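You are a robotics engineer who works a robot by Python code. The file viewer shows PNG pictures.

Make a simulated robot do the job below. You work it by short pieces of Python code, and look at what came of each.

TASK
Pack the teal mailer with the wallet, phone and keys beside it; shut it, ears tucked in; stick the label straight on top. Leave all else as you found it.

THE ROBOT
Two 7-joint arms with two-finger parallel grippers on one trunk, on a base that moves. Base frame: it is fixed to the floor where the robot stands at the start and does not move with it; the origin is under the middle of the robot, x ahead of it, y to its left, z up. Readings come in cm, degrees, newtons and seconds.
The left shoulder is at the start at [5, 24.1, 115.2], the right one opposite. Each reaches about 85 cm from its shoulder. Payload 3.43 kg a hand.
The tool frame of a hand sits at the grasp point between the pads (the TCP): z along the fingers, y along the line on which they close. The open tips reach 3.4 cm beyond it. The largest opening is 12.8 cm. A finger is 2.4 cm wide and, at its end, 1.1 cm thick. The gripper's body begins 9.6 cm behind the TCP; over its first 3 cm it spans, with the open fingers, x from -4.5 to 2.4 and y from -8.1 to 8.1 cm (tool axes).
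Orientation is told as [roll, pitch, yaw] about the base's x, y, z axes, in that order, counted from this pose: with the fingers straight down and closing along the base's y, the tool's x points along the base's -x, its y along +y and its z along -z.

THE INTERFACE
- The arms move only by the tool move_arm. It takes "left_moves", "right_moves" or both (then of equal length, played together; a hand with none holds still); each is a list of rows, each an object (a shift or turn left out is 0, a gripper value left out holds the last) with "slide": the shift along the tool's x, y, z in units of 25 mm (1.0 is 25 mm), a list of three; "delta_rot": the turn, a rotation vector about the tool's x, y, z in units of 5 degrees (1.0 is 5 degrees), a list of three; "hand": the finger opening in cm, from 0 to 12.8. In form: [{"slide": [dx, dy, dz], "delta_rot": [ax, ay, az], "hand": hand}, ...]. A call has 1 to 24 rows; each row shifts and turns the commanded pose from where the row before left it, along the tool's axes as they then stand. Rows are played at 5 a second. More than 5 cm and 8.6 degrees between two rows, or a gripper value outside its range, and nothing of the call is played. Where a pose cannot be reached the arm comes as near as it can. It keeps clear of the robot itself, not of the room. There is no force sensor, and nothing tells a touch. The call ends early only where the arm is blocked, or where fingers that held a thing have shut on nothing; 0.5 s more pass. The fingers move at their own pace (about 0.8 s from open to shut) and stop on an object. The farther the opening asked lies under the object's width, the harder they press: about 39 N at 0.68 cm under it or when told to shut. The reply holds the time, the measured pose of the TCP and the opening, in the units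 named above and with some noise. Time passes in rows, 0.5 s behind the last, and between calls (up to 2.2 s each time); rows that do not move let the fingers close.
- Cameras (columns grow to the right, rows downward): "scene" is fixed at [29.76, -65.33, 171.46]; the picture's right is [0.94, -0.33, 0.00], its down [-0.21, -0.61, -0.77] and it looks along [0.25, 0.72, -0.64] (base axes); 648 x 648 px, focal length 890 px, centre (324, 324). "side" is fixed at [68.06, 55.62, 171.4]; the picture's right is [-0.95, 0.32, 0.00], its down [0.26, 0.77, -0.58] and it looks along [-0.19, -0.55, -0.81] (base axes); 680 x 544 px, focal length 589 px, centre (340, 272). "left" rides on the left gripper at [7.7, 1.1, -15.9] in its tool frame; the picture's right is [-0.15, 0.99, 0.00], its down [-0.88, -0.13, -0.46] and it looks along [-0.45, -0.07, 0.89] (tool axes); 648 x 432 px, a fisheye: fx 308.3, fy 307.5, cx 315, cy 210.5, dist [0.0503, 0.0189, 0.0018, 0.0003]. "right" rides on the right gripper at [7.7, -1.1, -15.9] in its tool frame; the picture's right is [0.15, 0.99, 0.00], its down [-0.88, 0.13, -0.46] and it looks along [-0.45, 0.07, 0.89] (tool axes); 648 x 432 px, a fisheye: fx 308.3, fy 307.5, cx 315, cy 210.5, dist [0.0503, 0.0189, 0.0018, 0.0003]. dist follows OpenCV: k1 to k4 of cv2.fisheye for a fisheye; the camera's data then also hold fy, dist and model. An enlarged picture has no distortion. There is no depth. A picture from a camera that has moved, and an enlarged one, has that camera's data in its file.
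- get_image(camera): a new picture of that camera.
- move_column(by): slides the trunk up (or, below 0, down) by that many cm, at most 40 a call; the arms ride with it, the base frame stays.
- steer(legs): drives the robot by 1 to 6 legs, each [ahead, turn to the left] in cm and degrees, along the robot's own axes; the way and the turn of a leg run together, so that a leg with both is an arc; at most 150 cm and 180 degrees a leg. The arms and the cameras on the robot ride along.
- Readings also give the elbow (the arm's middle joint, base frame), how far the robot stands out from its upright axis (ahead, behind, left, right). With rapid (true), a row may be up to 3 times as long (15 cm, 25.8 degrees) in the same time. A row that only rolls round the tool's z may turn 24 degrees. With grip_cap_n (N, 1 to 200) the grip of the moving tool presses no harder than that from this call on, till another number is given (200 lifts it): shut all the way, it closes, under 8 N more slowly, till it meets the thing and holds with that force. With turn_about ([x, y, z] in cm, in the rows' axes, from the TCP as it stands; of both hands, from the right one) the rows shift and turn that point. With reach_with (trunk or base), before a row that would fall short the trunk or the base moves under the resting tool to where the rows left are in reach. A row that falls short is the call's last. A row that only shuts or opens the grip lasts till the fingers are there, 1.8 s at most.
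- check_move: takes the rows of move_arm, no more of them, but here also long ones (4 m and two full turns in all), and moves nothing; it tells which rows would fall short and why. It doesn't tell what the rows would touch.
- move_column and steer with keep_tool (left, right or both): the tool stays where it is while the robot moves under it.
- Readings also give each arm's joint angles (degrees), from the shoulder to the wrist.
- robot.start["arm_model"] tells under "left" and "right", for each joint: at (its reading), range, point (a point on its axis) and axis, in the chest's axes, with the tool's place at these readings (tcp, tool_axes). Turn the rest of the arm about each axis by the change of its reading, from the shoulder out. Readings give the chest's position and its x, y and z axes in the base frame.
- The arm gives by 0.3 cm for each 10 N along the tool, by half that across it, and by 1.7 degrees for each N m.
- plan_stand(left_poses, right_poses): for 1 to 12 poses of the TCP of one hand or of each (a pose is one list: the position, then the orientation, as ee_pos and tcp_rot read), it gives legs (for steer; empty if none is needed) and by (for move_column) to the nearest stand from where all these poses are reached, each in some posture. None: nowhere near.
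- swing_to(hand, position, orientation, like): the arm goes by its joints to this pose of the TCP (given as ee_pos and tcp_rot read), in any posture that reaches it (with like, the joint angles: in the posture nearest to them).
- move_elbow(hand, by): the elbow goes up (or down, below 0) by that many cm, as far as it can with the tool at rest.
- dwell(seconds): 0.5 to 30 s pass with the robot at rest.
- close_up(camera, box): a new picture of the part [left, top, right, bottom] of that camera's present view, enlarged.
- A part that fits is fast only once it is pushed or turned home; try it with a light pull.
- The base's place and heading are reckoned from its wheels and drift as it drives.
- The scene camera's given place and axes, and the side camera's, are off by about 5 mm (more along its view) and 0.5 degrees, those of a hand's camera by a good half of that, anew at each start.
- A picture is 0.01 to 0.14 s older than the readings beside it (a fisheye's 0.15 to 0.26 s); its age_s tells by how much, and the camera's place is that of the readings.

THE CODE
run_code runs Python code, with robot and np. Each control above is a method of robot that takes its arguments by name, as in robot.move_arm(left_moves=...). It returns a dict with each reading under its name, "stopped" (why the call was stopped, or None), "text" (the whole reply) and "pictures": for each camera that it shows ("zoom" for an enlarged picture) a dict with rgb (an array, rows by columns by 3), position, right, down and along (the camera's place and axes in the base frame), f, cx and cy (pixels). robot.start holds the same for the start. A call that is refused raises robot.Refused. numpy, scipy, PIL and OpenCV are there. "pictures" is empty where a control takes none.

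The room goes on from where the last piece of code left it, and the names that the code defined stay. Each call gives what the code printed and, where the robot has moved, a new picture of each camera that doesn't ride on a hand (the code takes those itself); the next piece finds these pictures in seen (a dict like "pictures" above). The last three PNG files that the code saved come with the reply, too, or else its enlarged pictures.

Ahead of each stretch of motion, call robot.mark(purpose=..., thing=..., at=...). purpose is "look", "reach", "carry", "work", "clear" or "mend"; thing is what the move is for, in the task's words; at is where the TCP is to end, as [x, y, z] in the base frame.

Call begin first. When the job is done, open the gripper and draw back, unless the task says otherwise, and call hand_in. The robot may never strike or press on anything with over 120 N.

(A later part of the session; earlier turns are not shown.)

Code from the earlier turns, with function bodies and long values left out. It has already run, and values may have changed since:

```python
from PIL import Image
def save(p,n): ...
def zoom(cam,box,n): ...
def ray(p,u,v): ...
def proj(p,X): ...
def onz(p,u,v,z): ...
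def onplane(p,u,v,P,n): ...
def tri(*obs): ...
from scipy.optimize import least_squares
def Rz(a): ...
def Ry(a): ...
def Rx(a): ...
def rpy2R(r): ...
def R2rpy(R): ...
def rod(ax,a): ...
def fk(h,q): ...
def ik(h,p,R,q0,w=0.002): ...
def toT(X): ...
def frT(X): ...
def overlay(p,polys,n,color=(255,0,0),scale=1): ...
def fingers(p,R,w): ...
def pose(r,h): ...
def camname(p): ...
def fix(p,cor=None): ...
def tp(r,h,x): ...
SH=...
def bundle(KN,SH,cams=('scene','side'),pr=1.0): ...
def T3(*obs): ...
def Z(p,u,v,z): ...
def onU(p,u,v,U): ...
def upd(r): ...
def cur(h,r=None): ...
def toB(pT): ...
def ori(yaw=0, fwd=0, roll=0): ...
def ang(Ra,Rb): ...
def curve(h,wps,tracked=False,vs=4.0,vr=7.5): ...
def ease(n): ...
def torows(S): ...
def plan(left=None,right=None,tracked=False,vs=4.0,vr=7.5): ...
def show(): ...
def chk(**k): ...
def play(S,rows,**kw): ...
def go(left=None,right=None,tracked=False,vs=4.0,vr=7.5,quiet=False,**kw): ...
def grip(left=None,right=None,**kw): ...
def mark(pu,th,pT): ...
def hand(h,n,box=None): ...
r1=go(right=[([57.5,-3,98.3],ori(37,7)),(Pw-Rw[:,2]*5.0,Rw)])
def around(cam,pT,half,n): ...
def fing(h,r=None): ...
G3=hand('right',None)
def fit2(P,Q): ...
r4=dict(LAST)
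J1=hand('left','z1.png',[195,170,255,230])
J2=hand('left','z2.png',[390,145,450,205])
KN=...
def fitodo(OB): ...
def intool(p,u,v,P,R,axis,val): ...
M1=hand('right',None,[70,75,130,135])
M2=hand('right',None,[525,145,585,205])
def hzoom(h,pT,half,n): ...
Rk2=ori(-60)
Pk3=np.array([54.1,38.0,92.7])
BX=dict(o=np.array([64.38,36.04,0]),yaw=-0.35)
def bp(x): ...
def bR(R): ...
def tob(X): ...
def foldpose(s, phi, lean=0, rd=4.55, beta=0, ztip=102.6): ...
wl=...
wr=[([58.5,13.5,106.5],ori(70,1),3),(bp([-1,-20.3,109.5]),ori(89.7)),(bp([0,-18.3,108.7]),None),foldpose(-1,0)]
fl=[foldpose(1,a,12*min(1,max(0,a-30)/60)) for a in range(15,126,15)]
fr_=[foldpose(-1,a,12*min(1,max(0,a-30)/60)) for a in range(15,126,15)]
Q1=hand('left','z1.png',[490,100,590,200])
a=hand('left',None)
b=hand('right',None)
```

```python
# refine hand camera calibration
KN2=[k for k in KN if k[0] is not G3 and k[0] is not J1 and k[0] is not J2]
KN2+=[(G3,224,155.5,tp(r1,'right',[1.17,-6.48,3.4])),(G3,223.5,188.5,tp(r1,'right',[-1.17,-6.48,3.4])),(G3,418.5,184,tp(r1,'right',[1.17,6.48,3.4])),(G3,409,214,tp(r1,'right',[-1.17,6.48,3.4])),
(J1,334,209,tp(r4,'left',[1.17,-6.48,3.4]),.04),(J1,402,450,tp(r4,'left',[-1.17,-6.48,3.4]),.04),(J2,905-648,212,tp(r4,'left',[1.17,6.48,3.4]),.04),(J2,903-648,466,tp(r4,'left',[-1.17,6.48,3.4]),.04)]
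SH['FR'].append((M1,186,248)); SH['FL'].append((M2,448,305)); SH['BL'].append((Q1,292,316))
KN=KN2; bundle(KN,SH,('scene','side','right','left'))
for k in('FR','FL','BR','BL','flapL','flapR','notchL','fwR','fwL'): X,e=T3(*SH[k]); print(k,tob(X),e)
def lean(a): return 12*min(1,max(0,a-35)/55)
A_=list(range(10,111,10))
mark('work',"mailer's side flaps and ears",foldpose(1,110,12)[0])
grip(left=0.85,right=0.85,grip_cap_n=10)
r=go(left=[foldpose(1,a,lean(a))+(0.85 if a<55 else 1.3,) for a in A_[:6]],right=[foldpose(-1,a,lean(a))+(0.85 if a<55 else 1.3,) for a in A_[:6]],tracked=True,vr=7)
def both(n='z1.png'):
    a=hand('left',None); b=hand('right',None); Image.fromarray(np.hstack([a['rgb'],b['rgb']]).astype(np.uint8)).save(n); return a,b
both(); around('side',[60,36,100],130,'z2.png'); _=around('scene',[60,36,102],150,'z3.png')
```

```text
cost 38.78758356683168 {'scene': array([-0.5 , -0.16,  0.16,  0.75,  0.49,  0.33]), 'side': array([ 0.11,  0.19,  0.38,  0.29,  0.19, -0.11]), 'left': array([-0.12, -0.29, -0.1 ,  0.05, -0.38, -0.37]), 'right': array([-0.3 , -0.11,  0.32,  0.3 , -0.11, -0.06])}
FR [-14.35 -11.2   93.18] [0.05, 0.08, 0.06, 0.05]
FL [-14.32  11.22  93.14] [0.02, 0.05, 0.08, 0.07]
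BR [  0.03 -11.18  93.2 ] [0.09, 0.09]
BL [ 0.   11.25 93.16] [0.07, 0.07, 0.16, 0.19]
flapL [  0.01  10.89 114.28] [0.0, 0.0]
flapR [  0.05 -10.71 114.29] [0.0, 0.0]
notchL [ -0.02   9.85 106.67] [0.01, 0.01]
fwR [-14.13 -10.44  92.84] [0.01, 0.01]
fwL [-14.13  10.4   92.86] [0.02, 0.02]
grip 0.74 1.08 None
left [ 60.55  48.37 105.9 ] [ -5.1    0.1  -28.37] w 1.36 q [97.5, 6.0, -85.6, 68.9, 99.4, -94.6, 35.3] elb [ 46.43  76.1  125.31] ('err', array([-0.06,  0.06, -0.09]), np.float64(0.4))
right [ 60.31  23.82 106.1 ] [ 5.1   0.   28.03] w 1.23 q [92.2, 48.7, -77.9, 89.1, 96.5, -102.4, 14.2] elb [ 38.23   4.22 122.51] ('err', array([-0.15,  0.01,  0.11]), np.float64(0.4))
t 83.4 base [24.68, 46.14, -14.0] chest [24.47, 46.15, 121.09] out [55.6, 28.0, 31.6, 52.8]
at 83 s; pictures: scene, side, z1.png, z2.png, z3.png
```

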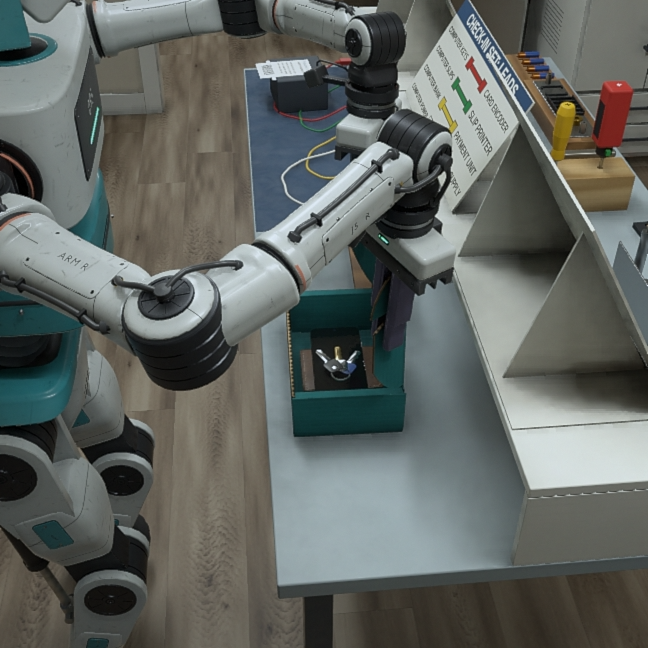

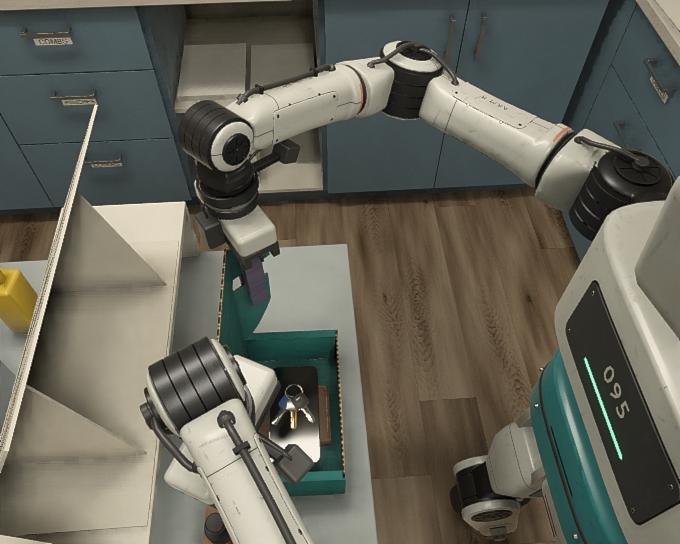

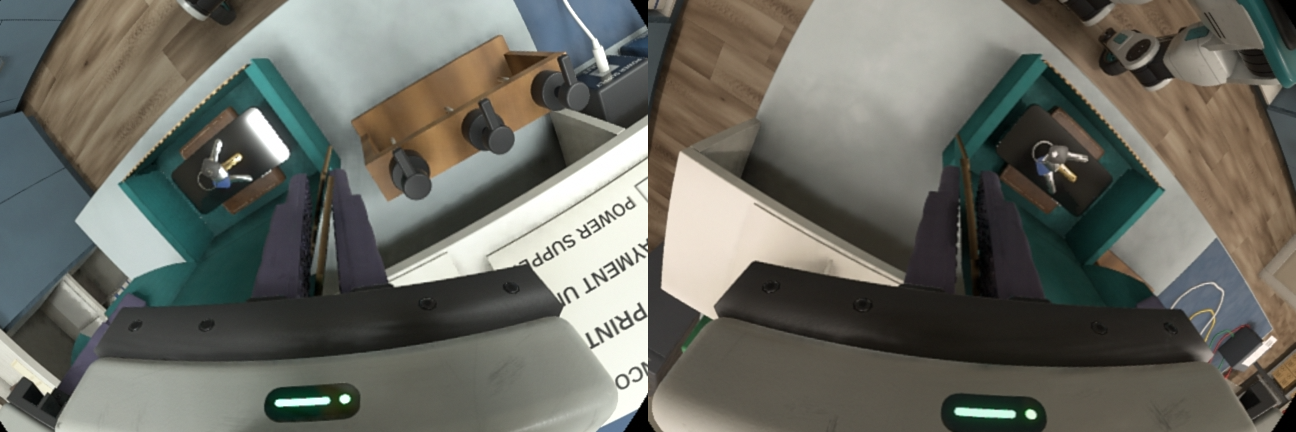

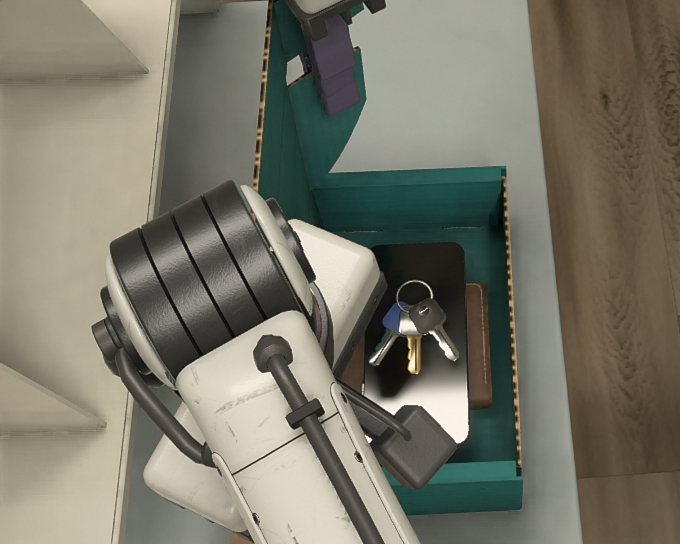

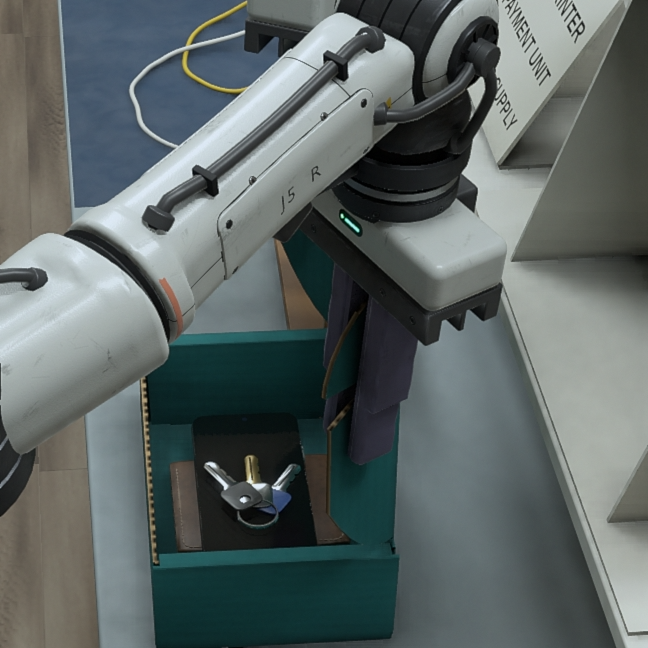

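```python
ST=dict(u=63.2,v=36.04,yaw=-0.35,beta=3,gam=0,dL=55,dR=55,eL=55,eR=55)
DM=dict(zh=92.95,L=14.5,F=6.83,vd=9.8,ve=10.75)
DUST=[(0,.15),(.95,.35),(1.95,.85),(2.95,1.65),(3.9,2.75),(4.85,4.2),(5.8,6.0),(5.8,12.25),(0,13.72)]
EAR=[(0,.45),(6.2,.85),(5.6,2.7),(4.95,4.05),(3.95,5.15),(1.6,6.05),(0,6.5)]
def model(S):
    o=np.array([S['u'],S['v'],0]); B=Rz(S['yaw']); H=np.array([0,0,DM['zh']]); RL=Ry(-S['beta']); RF=RL@Ry(-S['gam']); C=H+RL@[0,0,DM['L']]; M={}
    for s,n in((1,'L'),(-1,'R')):
        M['wall'+n]=[[-14.35,s*11.2,86],[-14.35,s*11.2,93.17],[0,s*11.2,93.17],[0,s*11.2,86]]
        f=np.radians(S['d'+n]); M['dust'+n]=[H+RL@[-r*np.sin(f),s*(DM['vd']+r*np.cos(f)),z] for r,z in DUST]
        f=np.radians(S['e'+n]); M['ear'+n]=[C+RF@[-r*np.sin(f),s*(DM['ve']+r*np.cos(f)),z] for r,z in EAR]
    M['front']=[[-14.13,10.42,92.85],[-14.13,-10.42,92.85]]
    M['lid']=[H+RL@[0,y,z] for y,z in[(DM['vd'],0),(DM['vd'],DM['L']),(-DM['vd'],DM['L']),(-DM['vd'],0),(DM['vd'],0)]]
    M['flap']=[C+RF@[0,y,z] for y,z in[(DM['ve'],0),(DM['ve'],DM['F']),(-DM['ve'],DM['F']),(-DM['ve'],0)]]
    return {k:np.array(v,float)@B.T+o for k,v in M.items()}
def ovm(p,n,S=None,scale=1,extra=[]): overlay(fix(p),[frT(v) for v in model(S or ST).values()]+extra,n,scale=scale)
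def fitbox(obs,keys):
    # obs: (pic,u,v,part,index) or (pic,u,v,part,(i,j)) for a point on that edge
    rays=[(lambda o,d:(toT(o),toT(d)))(*ray(fix(o[0]),o[1],o[2])) for o in obs]; x0=np.array([ST[k] for k in keys],float)
    def f(x,det=False):
        S=dict(ST); S.update(zip(keys,x)); M=model(S); res=[]
        for ob,(o,d) in zip(obs,rays):
            if isinstance(ob[4],tuple):
                a,b=M[ob[3]][list(ob[4])]; n=np.cross(d,b-a); res.append(np.array([(a-o)@n/np.linalg.norm(n)]))
            else: res.append(np.cross(M[ob[3]][ob[4]]-o,d))
        if det: return [round(float(np.linalg.norm(r)),2) for r in res]
        return np.r_[np.concatenate(res),(x-x0)*1e-3]
    s=least_squares(f,x0); ST.update({k:round(float(v),2) for k,v in zip(keys,s.x)}); print(ST,f(s.x,True))
    BX['o']=np.array([ST['u'],ST['v'],0]); BX['yaw']=ST['yaw']
V1=zoom('side',[195,225,355,353],'z1.png'); V2=zoom('side',[260,420,360,500],'z2.png'); V3=zoom('scene',[275,270,445,440],'z3.png')
```

```text
at 83 s; pictures: z1.png, z2.png, z3.png
```

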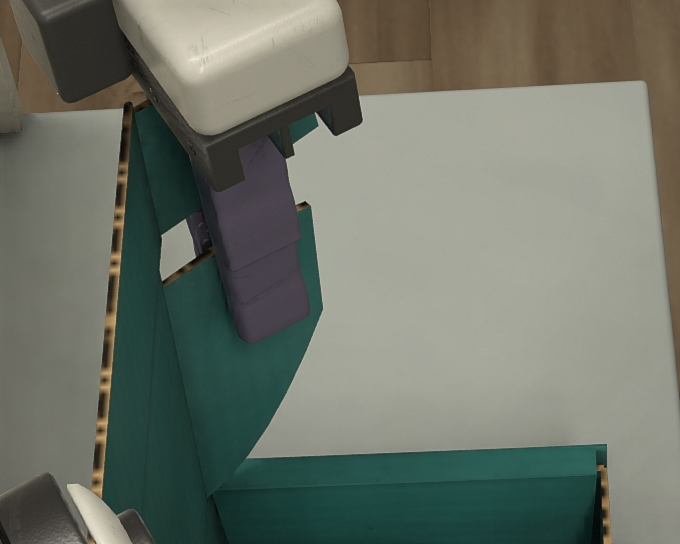

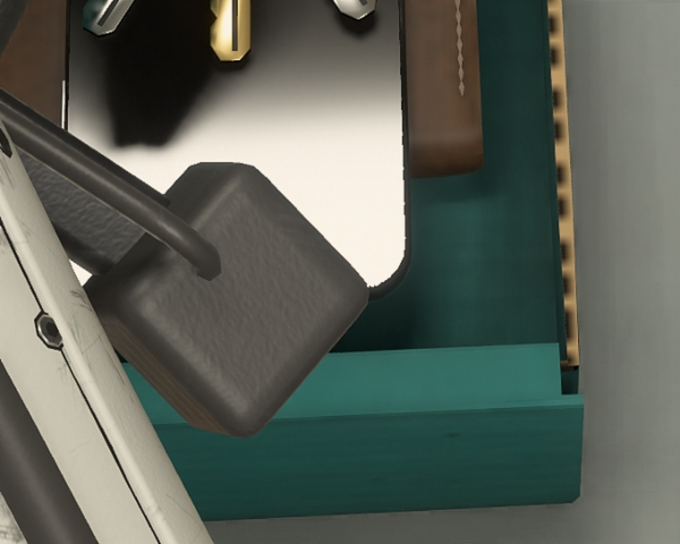

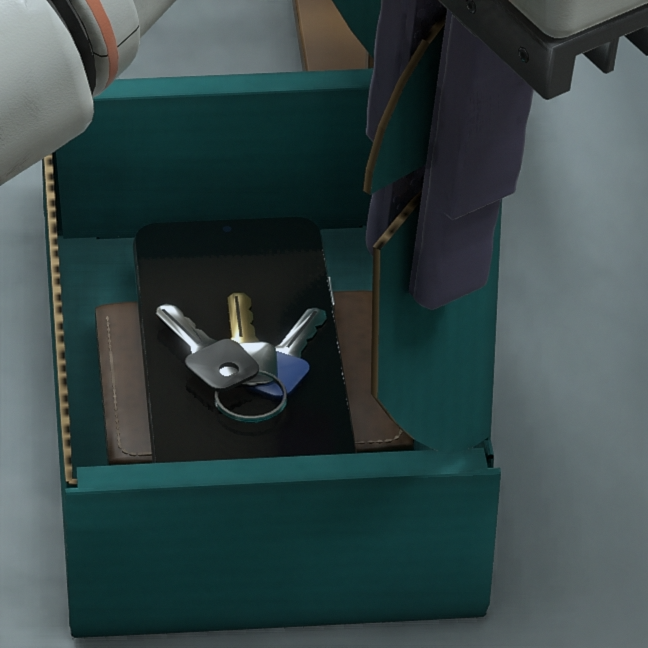

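```python
fitbox([(V1,606,444,'wallR',1),(V2,583,403,'wallL',1),(V3,63,492,'wallR',1),(V3,500,471,'wallR',2),(V1,128,104,'flap',2),(V1,98,485,'flap',(1,2)),(V1,308,203,'dustR',7),(V3,376,247,'dustR',7),(V1,163,285,'dustR',8),(V3,367,191,'earR',1),(V1,318,125,'earR',1),(V1,161,236,'earR',0)],['u','v','yaw','beta','gam','dR','eR'])
ST['dL']=ST['dR']; ST['eL']=ST['eR']
ovm(V1,'z1.png'); ovm(V3,'z2.png'); ovm(hand('left',None),'z3.png',scale=2)
```

```text
{'u': 63.37, 'v': 35.97, 'yaw': -1.66, 'beta': 1.92, 'gam': -1.03, 'dL': 55, 'dR': 48.37, 'eL': 55, 'eR': 51.28} [0.06, 0.03, 0.13, 0.12, 0.07, 0.02, 0.1, 0.08, 0.12, 0.08, 0.1, 0.11]
at 83 s; pictures: z1.png, z2.png, z3.png
```

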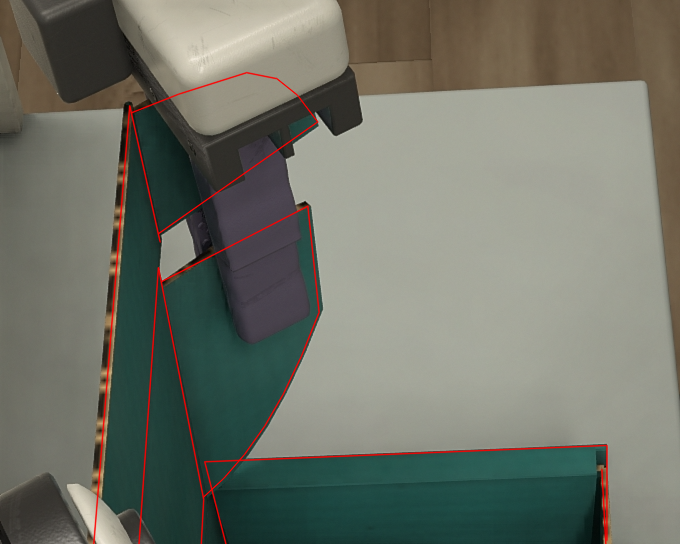

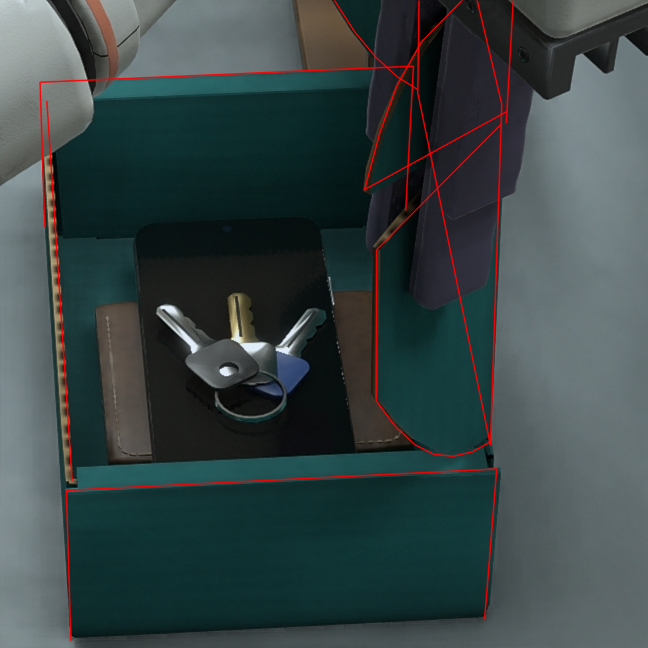

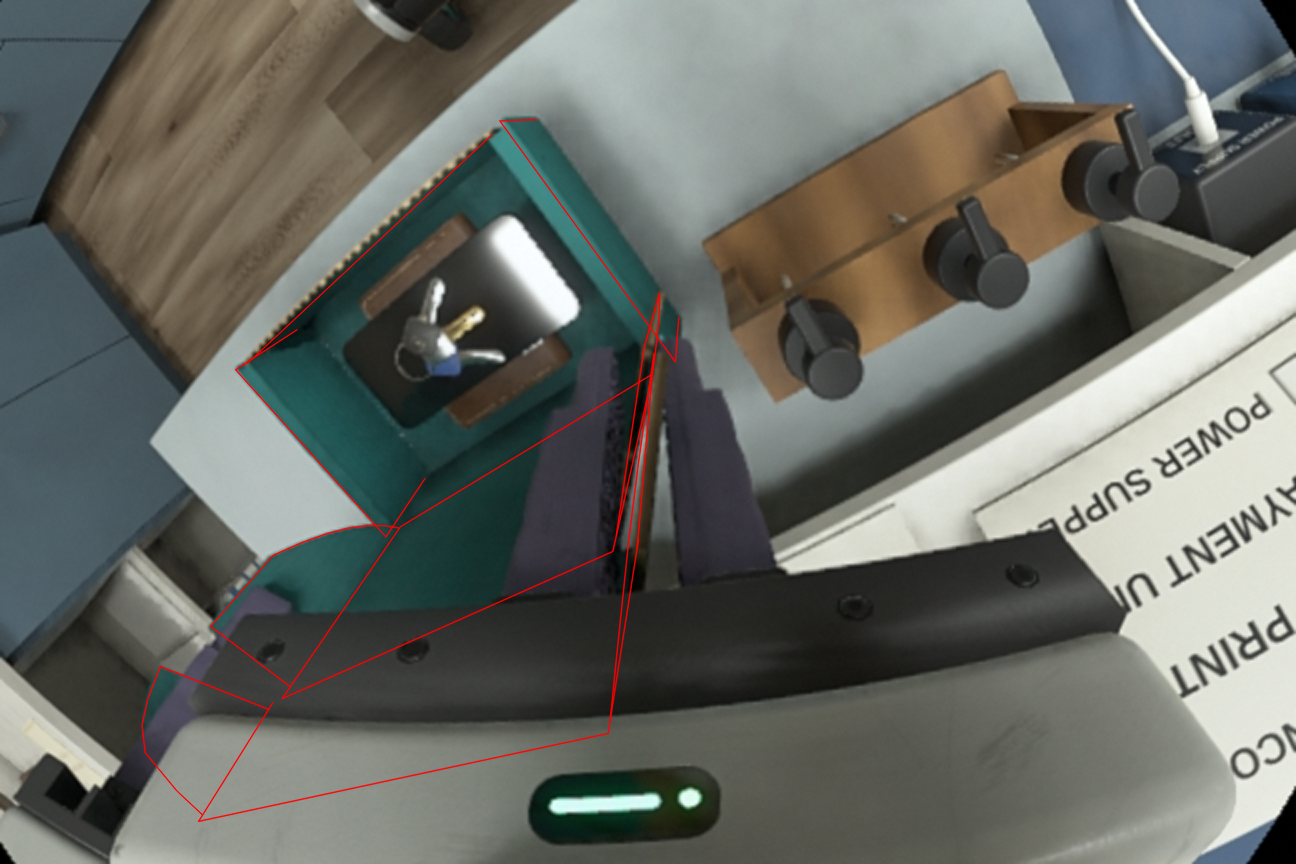

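```python
A_=[66,76,86,96,106,113]
def fp(s,a,**k):
    P,R=foldpose(s,a,lean(a),rd=4.05,**k); return P+[-.25,0,0],R
mark('work',"mailer's side flaps and ears",fp(1,113)[0])
r=go(left=[fp(1,a) for a in A_],right=[fp(-1,a) for a in A_],tracked=True,vr=7)
Wa,Wb=both('z1.png'); V1a=zoom('side',[195,225,355,353],'/tmp/a.png'); V3a=zoom('scene',[275,270,445,440],'/tmp/b.png')
grip(left=4.6,right=4.6)
Wc,Wd=both('z2.png'); V1=zoom('side',[195,225,355,353],'/tmp/a.png'); V3=zoom('scene',[275,270,445,440],'/tmp/b.png')
def cat(ps,n,v=False): Image.fromarray((np.vstack if v else np.hstack)([p['rgb'] if isinstance(p,dict) else p for p in ps]).astype(np.uint8)).save(n)
cat([np.hstack([Wa['rgb'],Wb['rgb']]),np.hstack([Wc['rgb'],Wd['rgb']])],'z1.png',True); cat([V1a,V1],'z2.png'); cat([V3a,V3],'z3.png')
```

```text
left [ 59.62  44.76 105.9 ] [-12.     0.1   18.83] w 1.32 q [97.9, 8.0, -86.4, 78.9, 96.8, -84.1, 90.0] elb [ 46.44  77.11 125.55] ('err', array([ 0.13,  0.05, -0.06]), np.float64(0.2))
right [ 58.97  27.52 105.96] [ 12.    -0.1  -21.97] w 2.2 q [91.2, 53.5, -77.0, 100.9, 97.4, -92.2, 70.8] elb [ 36.6    2.67 122.18] ('err', array([-0.03,  0.06,  0.  ]), np.float64(0.1))
t 86.1 base [24.68, 46.14, -14.0] chest [24.49, 46.12, 121.05] out [52.7, 28.0, 32.3, 54.6]
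grip 4.61 4.59 None
at 87 s; pictures: scene, side, z1.png, z2.png, z3.png
```

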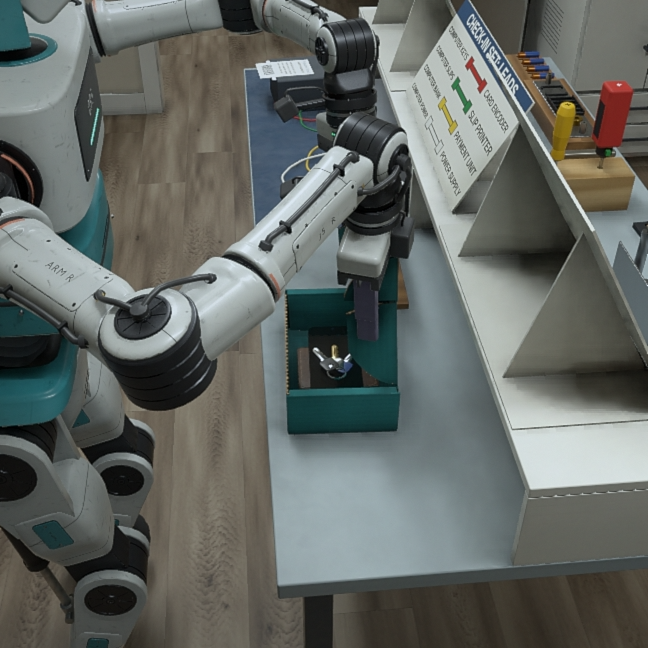

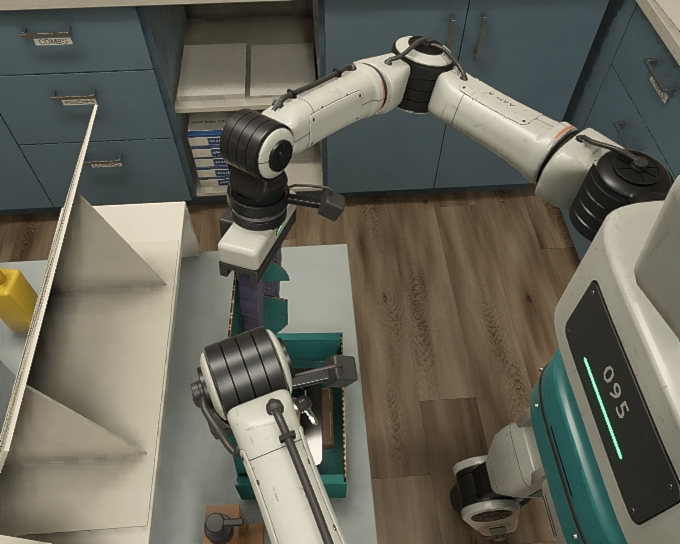

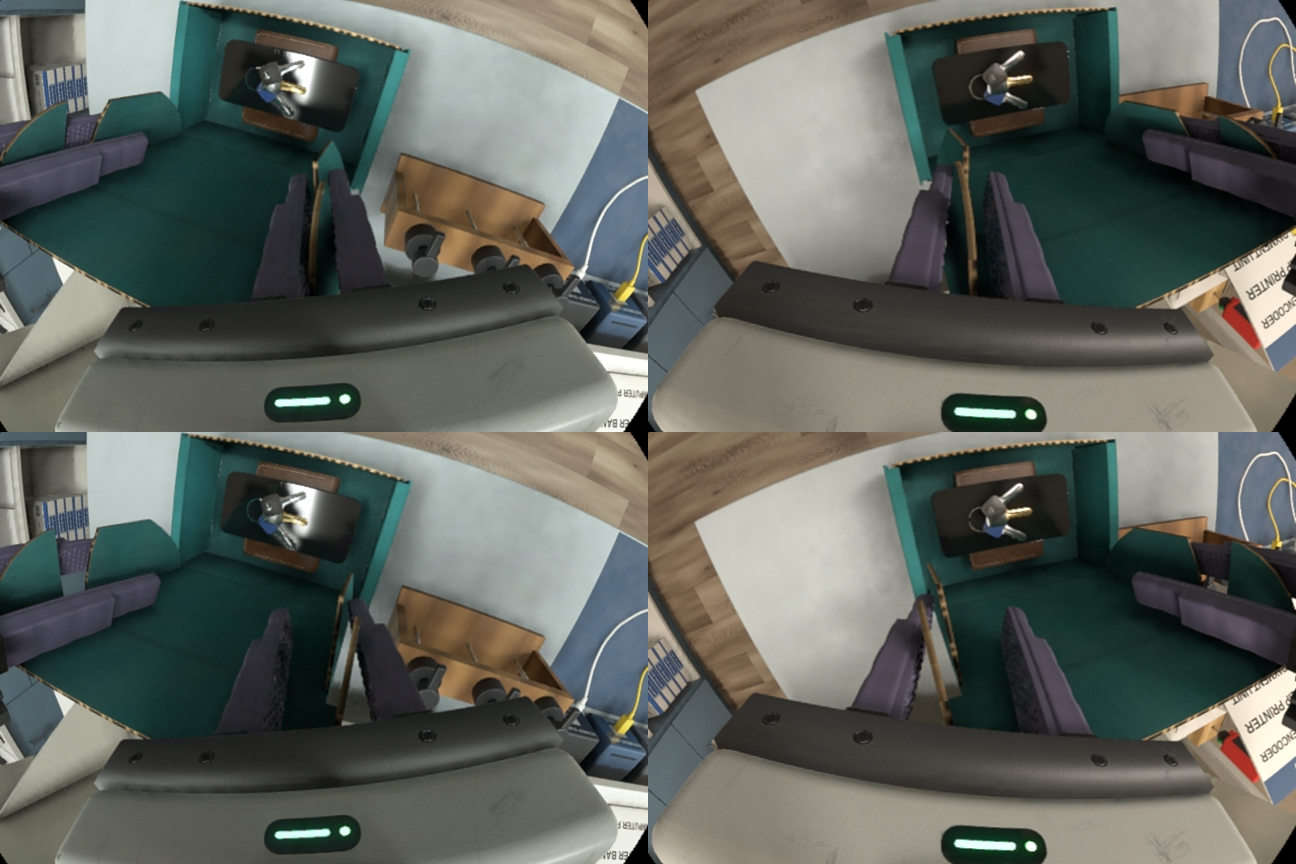

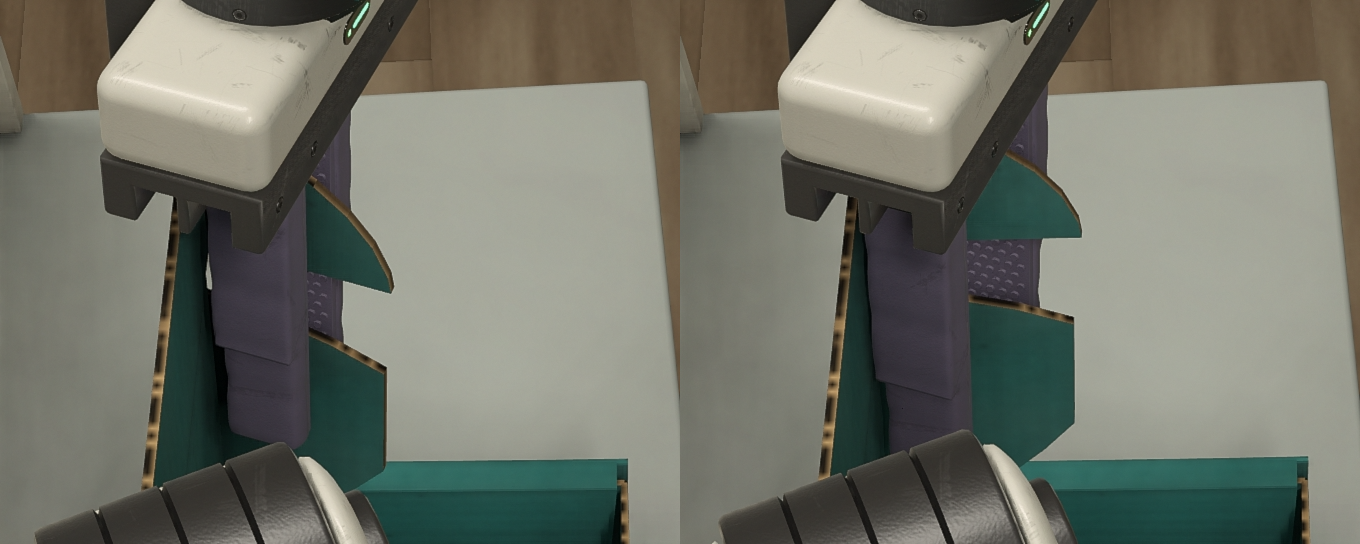

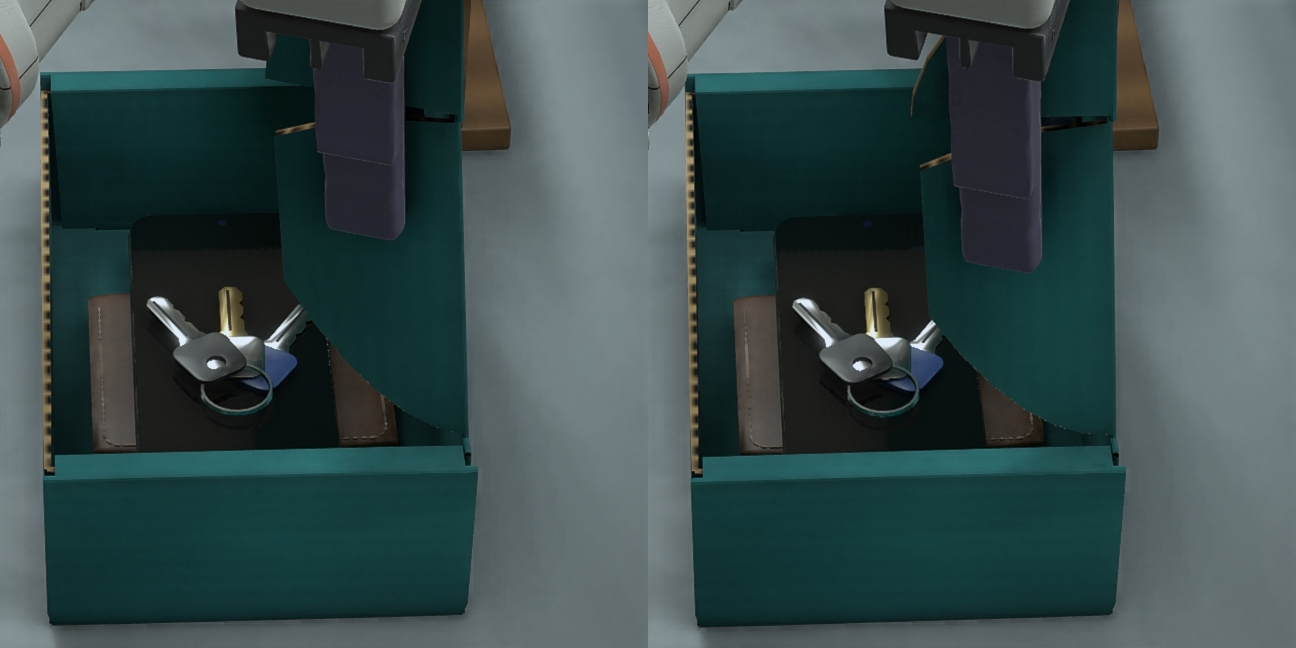

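```python
K_=['u','v','yaw','beta','gam','dR','eR','dL','eL']
ST.update(dL=115,dR=115,eL=110,eR=110)
fitbox([(V1a,627,459,'wallR',1),(V3a,44,480,'wallR',1),(V3a,478,469,'wallR',2),(V3a,40,74,'wallL',1),(V1a,175,215,'flap',(1,2)),(V1a,148,480,'flap',(1,2)),(V1a,386,369,'dustR',7),(V3a,275,132,'dustR',7),(V3a,266,78,'earR',1),(V1a,393,291,'earR',1),(V3a,455,119,'dustR',8),
(Wa,410,51,'wallL',1),(Wb,884-648,34,'wallR',1),(Wb,1183-648,118,'dustL',7),(Wb,1220-648,119,'earL',1),(Wa,332,142,'dustL',6),(Wa,317,163,'earL',1)],K_)
fitbox([(V1,1308-680,457,'wallR',1),(V3,692-648,482,'wallR',1),(V3,1125-648,469,'wallR',2),(V3,686-648,75,'wallL',1),(V1,852-680,215,'flap',(1,2)),(V1,825-680,470,'flap',(1,2)),(V1,1074-680,320,'dustR',7),(V3,920-648,167,'dustR',7),(V3,912-648,115,'earR',1),(V1,1081-680,235,'earR',1),(V3,1106-648,119,'dustR',8),
(Wc,409,482-432,'wallL',1),(Wd,883-648,467-432,'wallR',1),(Wd,1190-648,542-432,'dustL',7),(Wd,1231-648,543-432,'earL',1),(Wc,352,576-432,'dustL',6),(Wc,357,619-432,'earL',1)],K_)
ovm(Wc,'z1.png',scale=2,extra=fing('left')); ovm(Wd,'z2.png',scale=2,extra=fing('right'))
```

```text
{'u': 63.04, 'v': 36.1, 'yaw': -3.73, 'beta': 4.79, 'gam': -1.18, 'dL': 111.18, 'dR': 109.27, 'eL': 113.66, 'eR': 109.14} [0.06, 0.06, 0.12, 0.09, 0.14, 0.08, 0.18, 0.28, 0.11, 0.06, 0.16, 0.29, 0.21, 0.54, 0.22, 0.07, 0.73]
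{'u': 62.98, 'v': 36.03, 'yaw': -3.55, 'beta': 3.99, 'gam': -0.69, 'dL': 98.04, 'dR': 92.96, 'eL': 98.04, 'eR': 90.88} [0.03, 0.05, 0.09, 0.06, 0.02, 0.0, 0.2, 0.23, 0.05, 0.04, 0.23, 0.1, 0.16, 0.24, 0.21, 0.15, 0.08]
at 87 s; pictures: z1.png, z2.png
```

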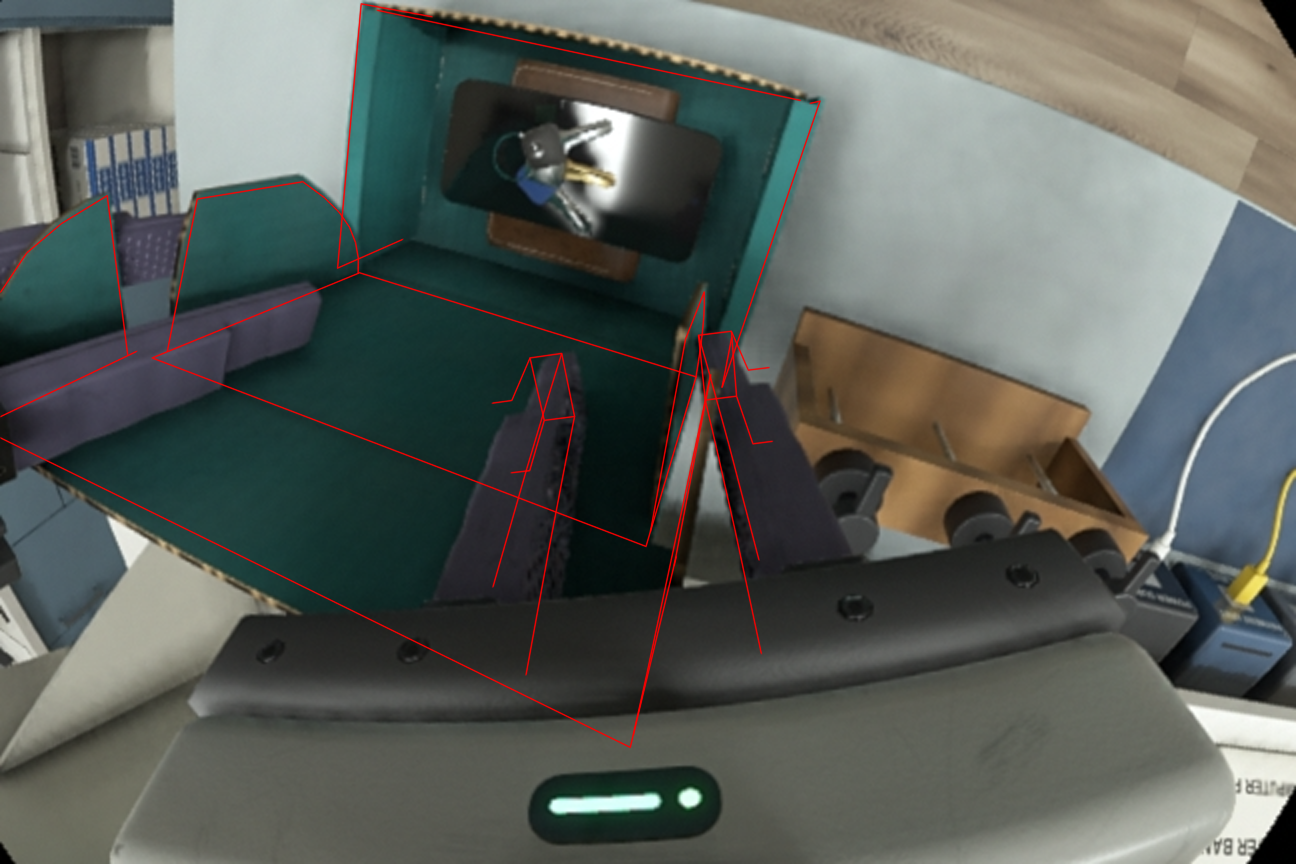

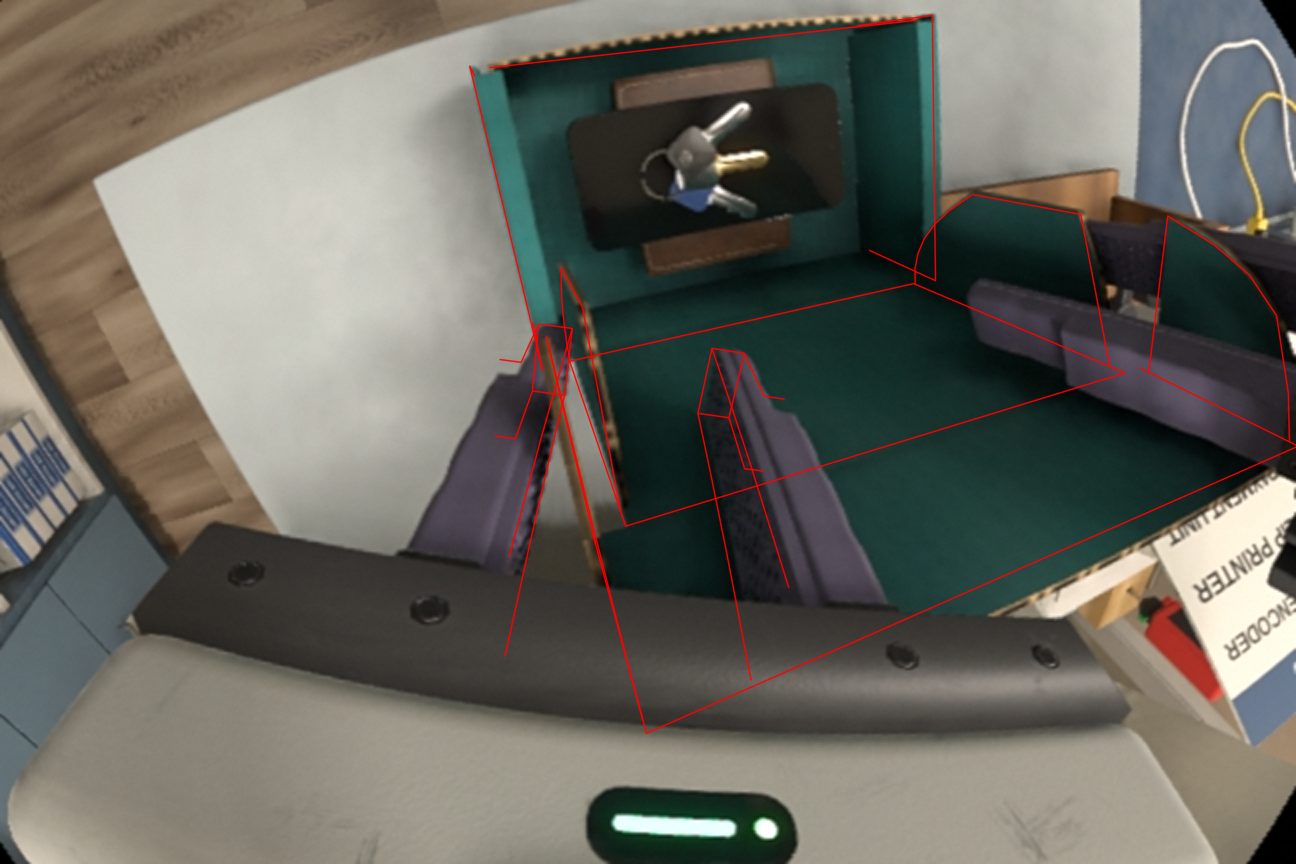

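```python
Xa=hand('left',None,[270,130,440,300]); Xb=hand('right',None,[210,120,390,300])
Xc=hand('left',None,[0,50,200,200]); Xd=hand('right',None,[448,60,648,210])
def ovi(p,extra=[]):
    ovm(p,'/tmp/o.jpg',extra=extra); return np.array(Image.open('/tmp/o.jpg'))
cat([Xa,Xb],'z1.png'); cat([ovi(Xa,fing('left')),ovi(Xb,fing('right'))],'z2.png'); cat([ovi(Xc),ovi(Xd)],'z3.png')
```

```text
at 87 s; pictures: z1.png, z2.png, z3.png
```

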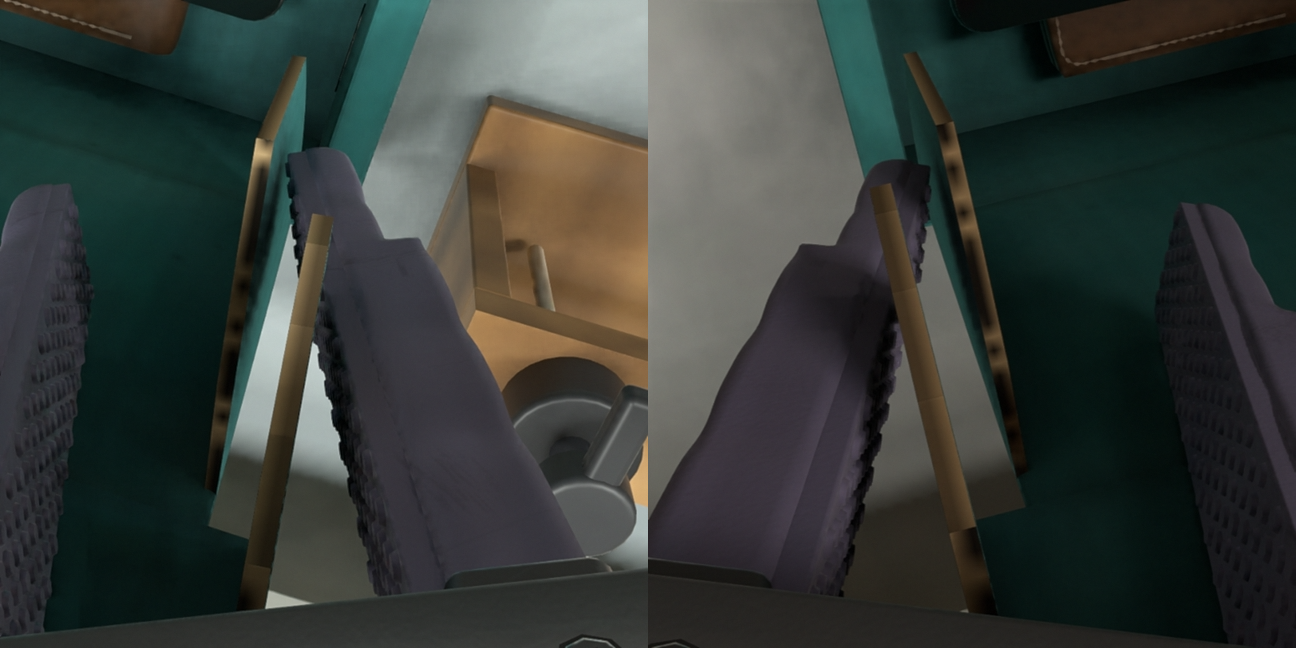

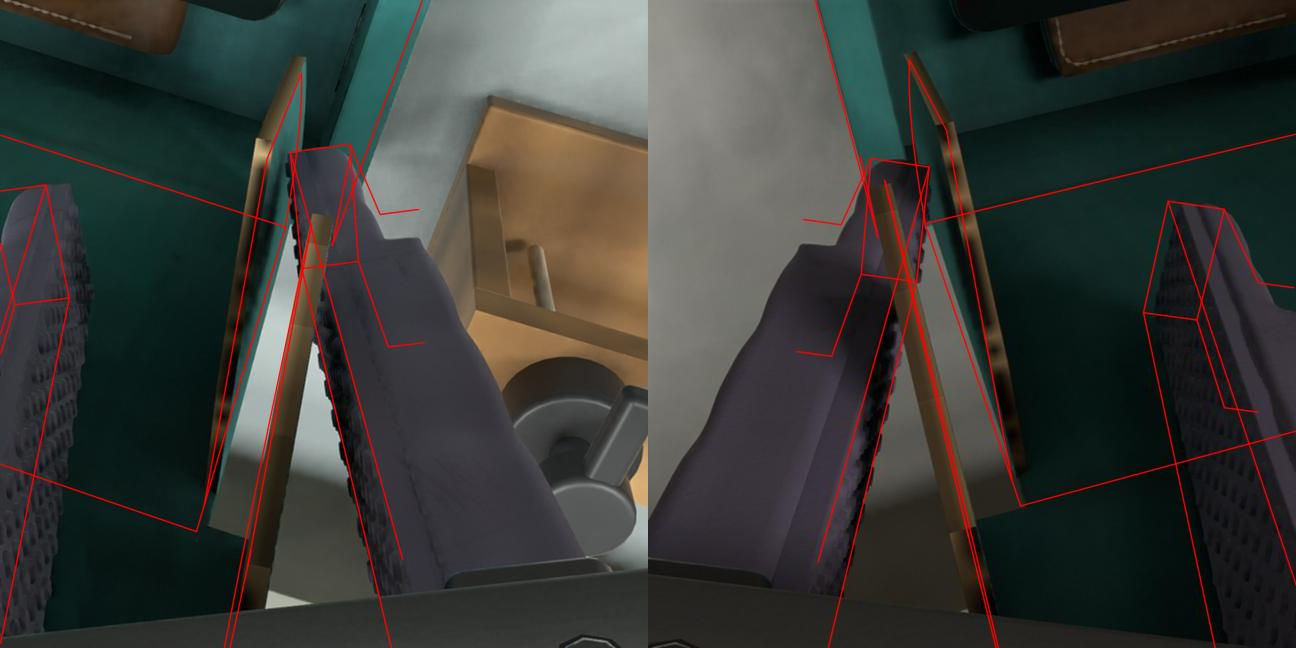

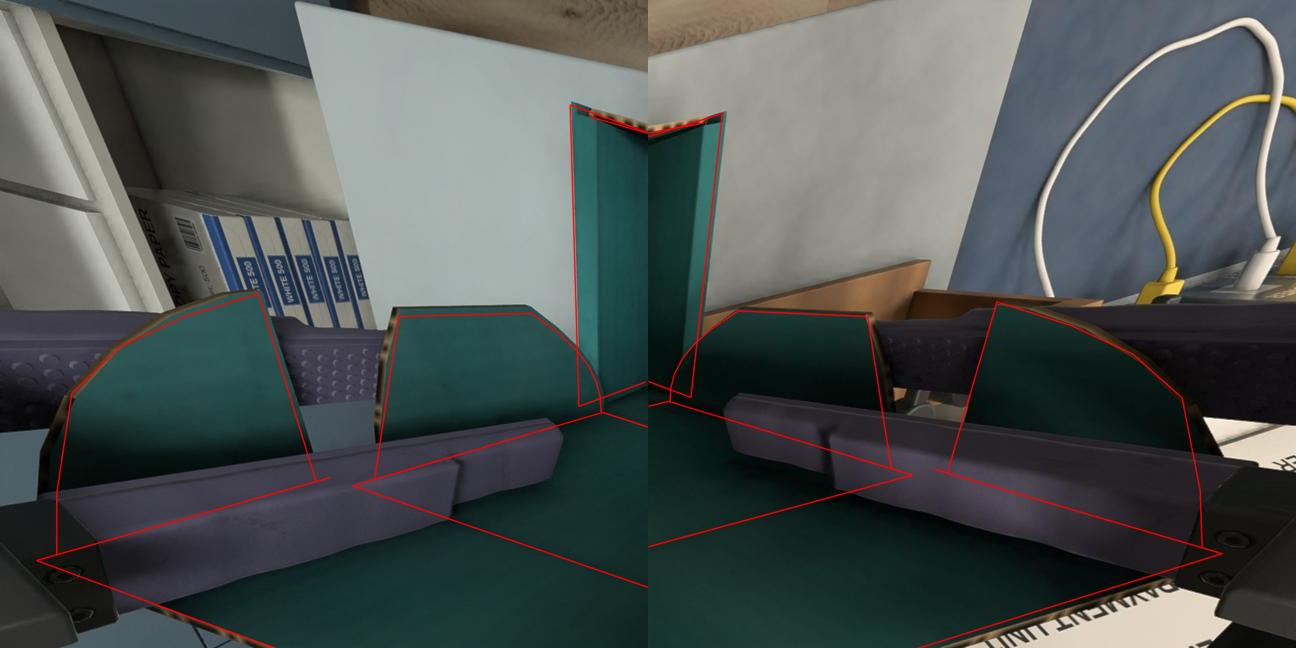

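```python
def foldpose(s,phi,lean=0,rd=4.55,beta=0,ztip=102.6):
    f=np.radians(phi); F=np.array([-rd*np.sin(f),9.8+rd*np.cos(f)])
    nout=np.array([np.cos(f),np.sin(f)])
    Fe=F+nout*6.3*np.tan(np.radians(lean)); pe=np.degrees(np.arctan2(-Fe[0],Fe[1]-10.8)); m=(phi+pe)/2
    R=ori(s*(m-90),0,-s*lean); P=np.array([F[0],s*F[1],ztip+1.3])-R[:,2]*2.1
    H=np.array([0,0,DM['zh']]); P=H+Ry(-beta)@(P-H); R=Ry(-beta)@R
    return bp(P),bR(R)
r=go(left=[foldpose(1,94,9,4.0,3)],right=[foldpose(-1,94,9,4.0,3)],tracked=True,vr=6,grip_cap_n=30)
Xa=hand('left',None,[230,110,430,310]); Xb=hand('right',None,[210,110,410,310])
cat([Xa,Xb],'z1.png'); Wc,Wd=both('z2.png')
V1=zoom('side',[195,225,355,353],'/tmp/a.jpg'); V3=zoom('scene',[275,270,445,440],'/tmp/b.jpg'); cat([np.vstack([V1['rgb'],np.zeros((104,680,3))]),V3],'z3.png')
```

```text
left [ 58.85  46.05 105.61] [-9.   -3.2   0.53] w 4.62 q [98.1, 9.1, -86.8, 80.6, 97.0, -86.0, 71.9] elb [ 46.36  77.65 125.56] ('err', array([-0.06, -0.1 , -0.14]), np.float64(0.3))
right [ 57.54  26.64 105.89] [ 9.5  -3.2  -7.37] w 4.6 q [90.7, 55.3, -76.6, 104.3, 96.4, -93.8, 57.3] elb [ 35.14   1.84 122.12] ('err', array([-0.15,  0.15,  0.14]), np.float64(0.4))
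t 88.6 base [24.68, 46.14, -14.0] chest [24.63, 46.15, 121.38] out [51.9, 28.0, 32.8, 55.2]
at 89 s; pictures: scene, side, z1.png, z2.png, z3.png
```

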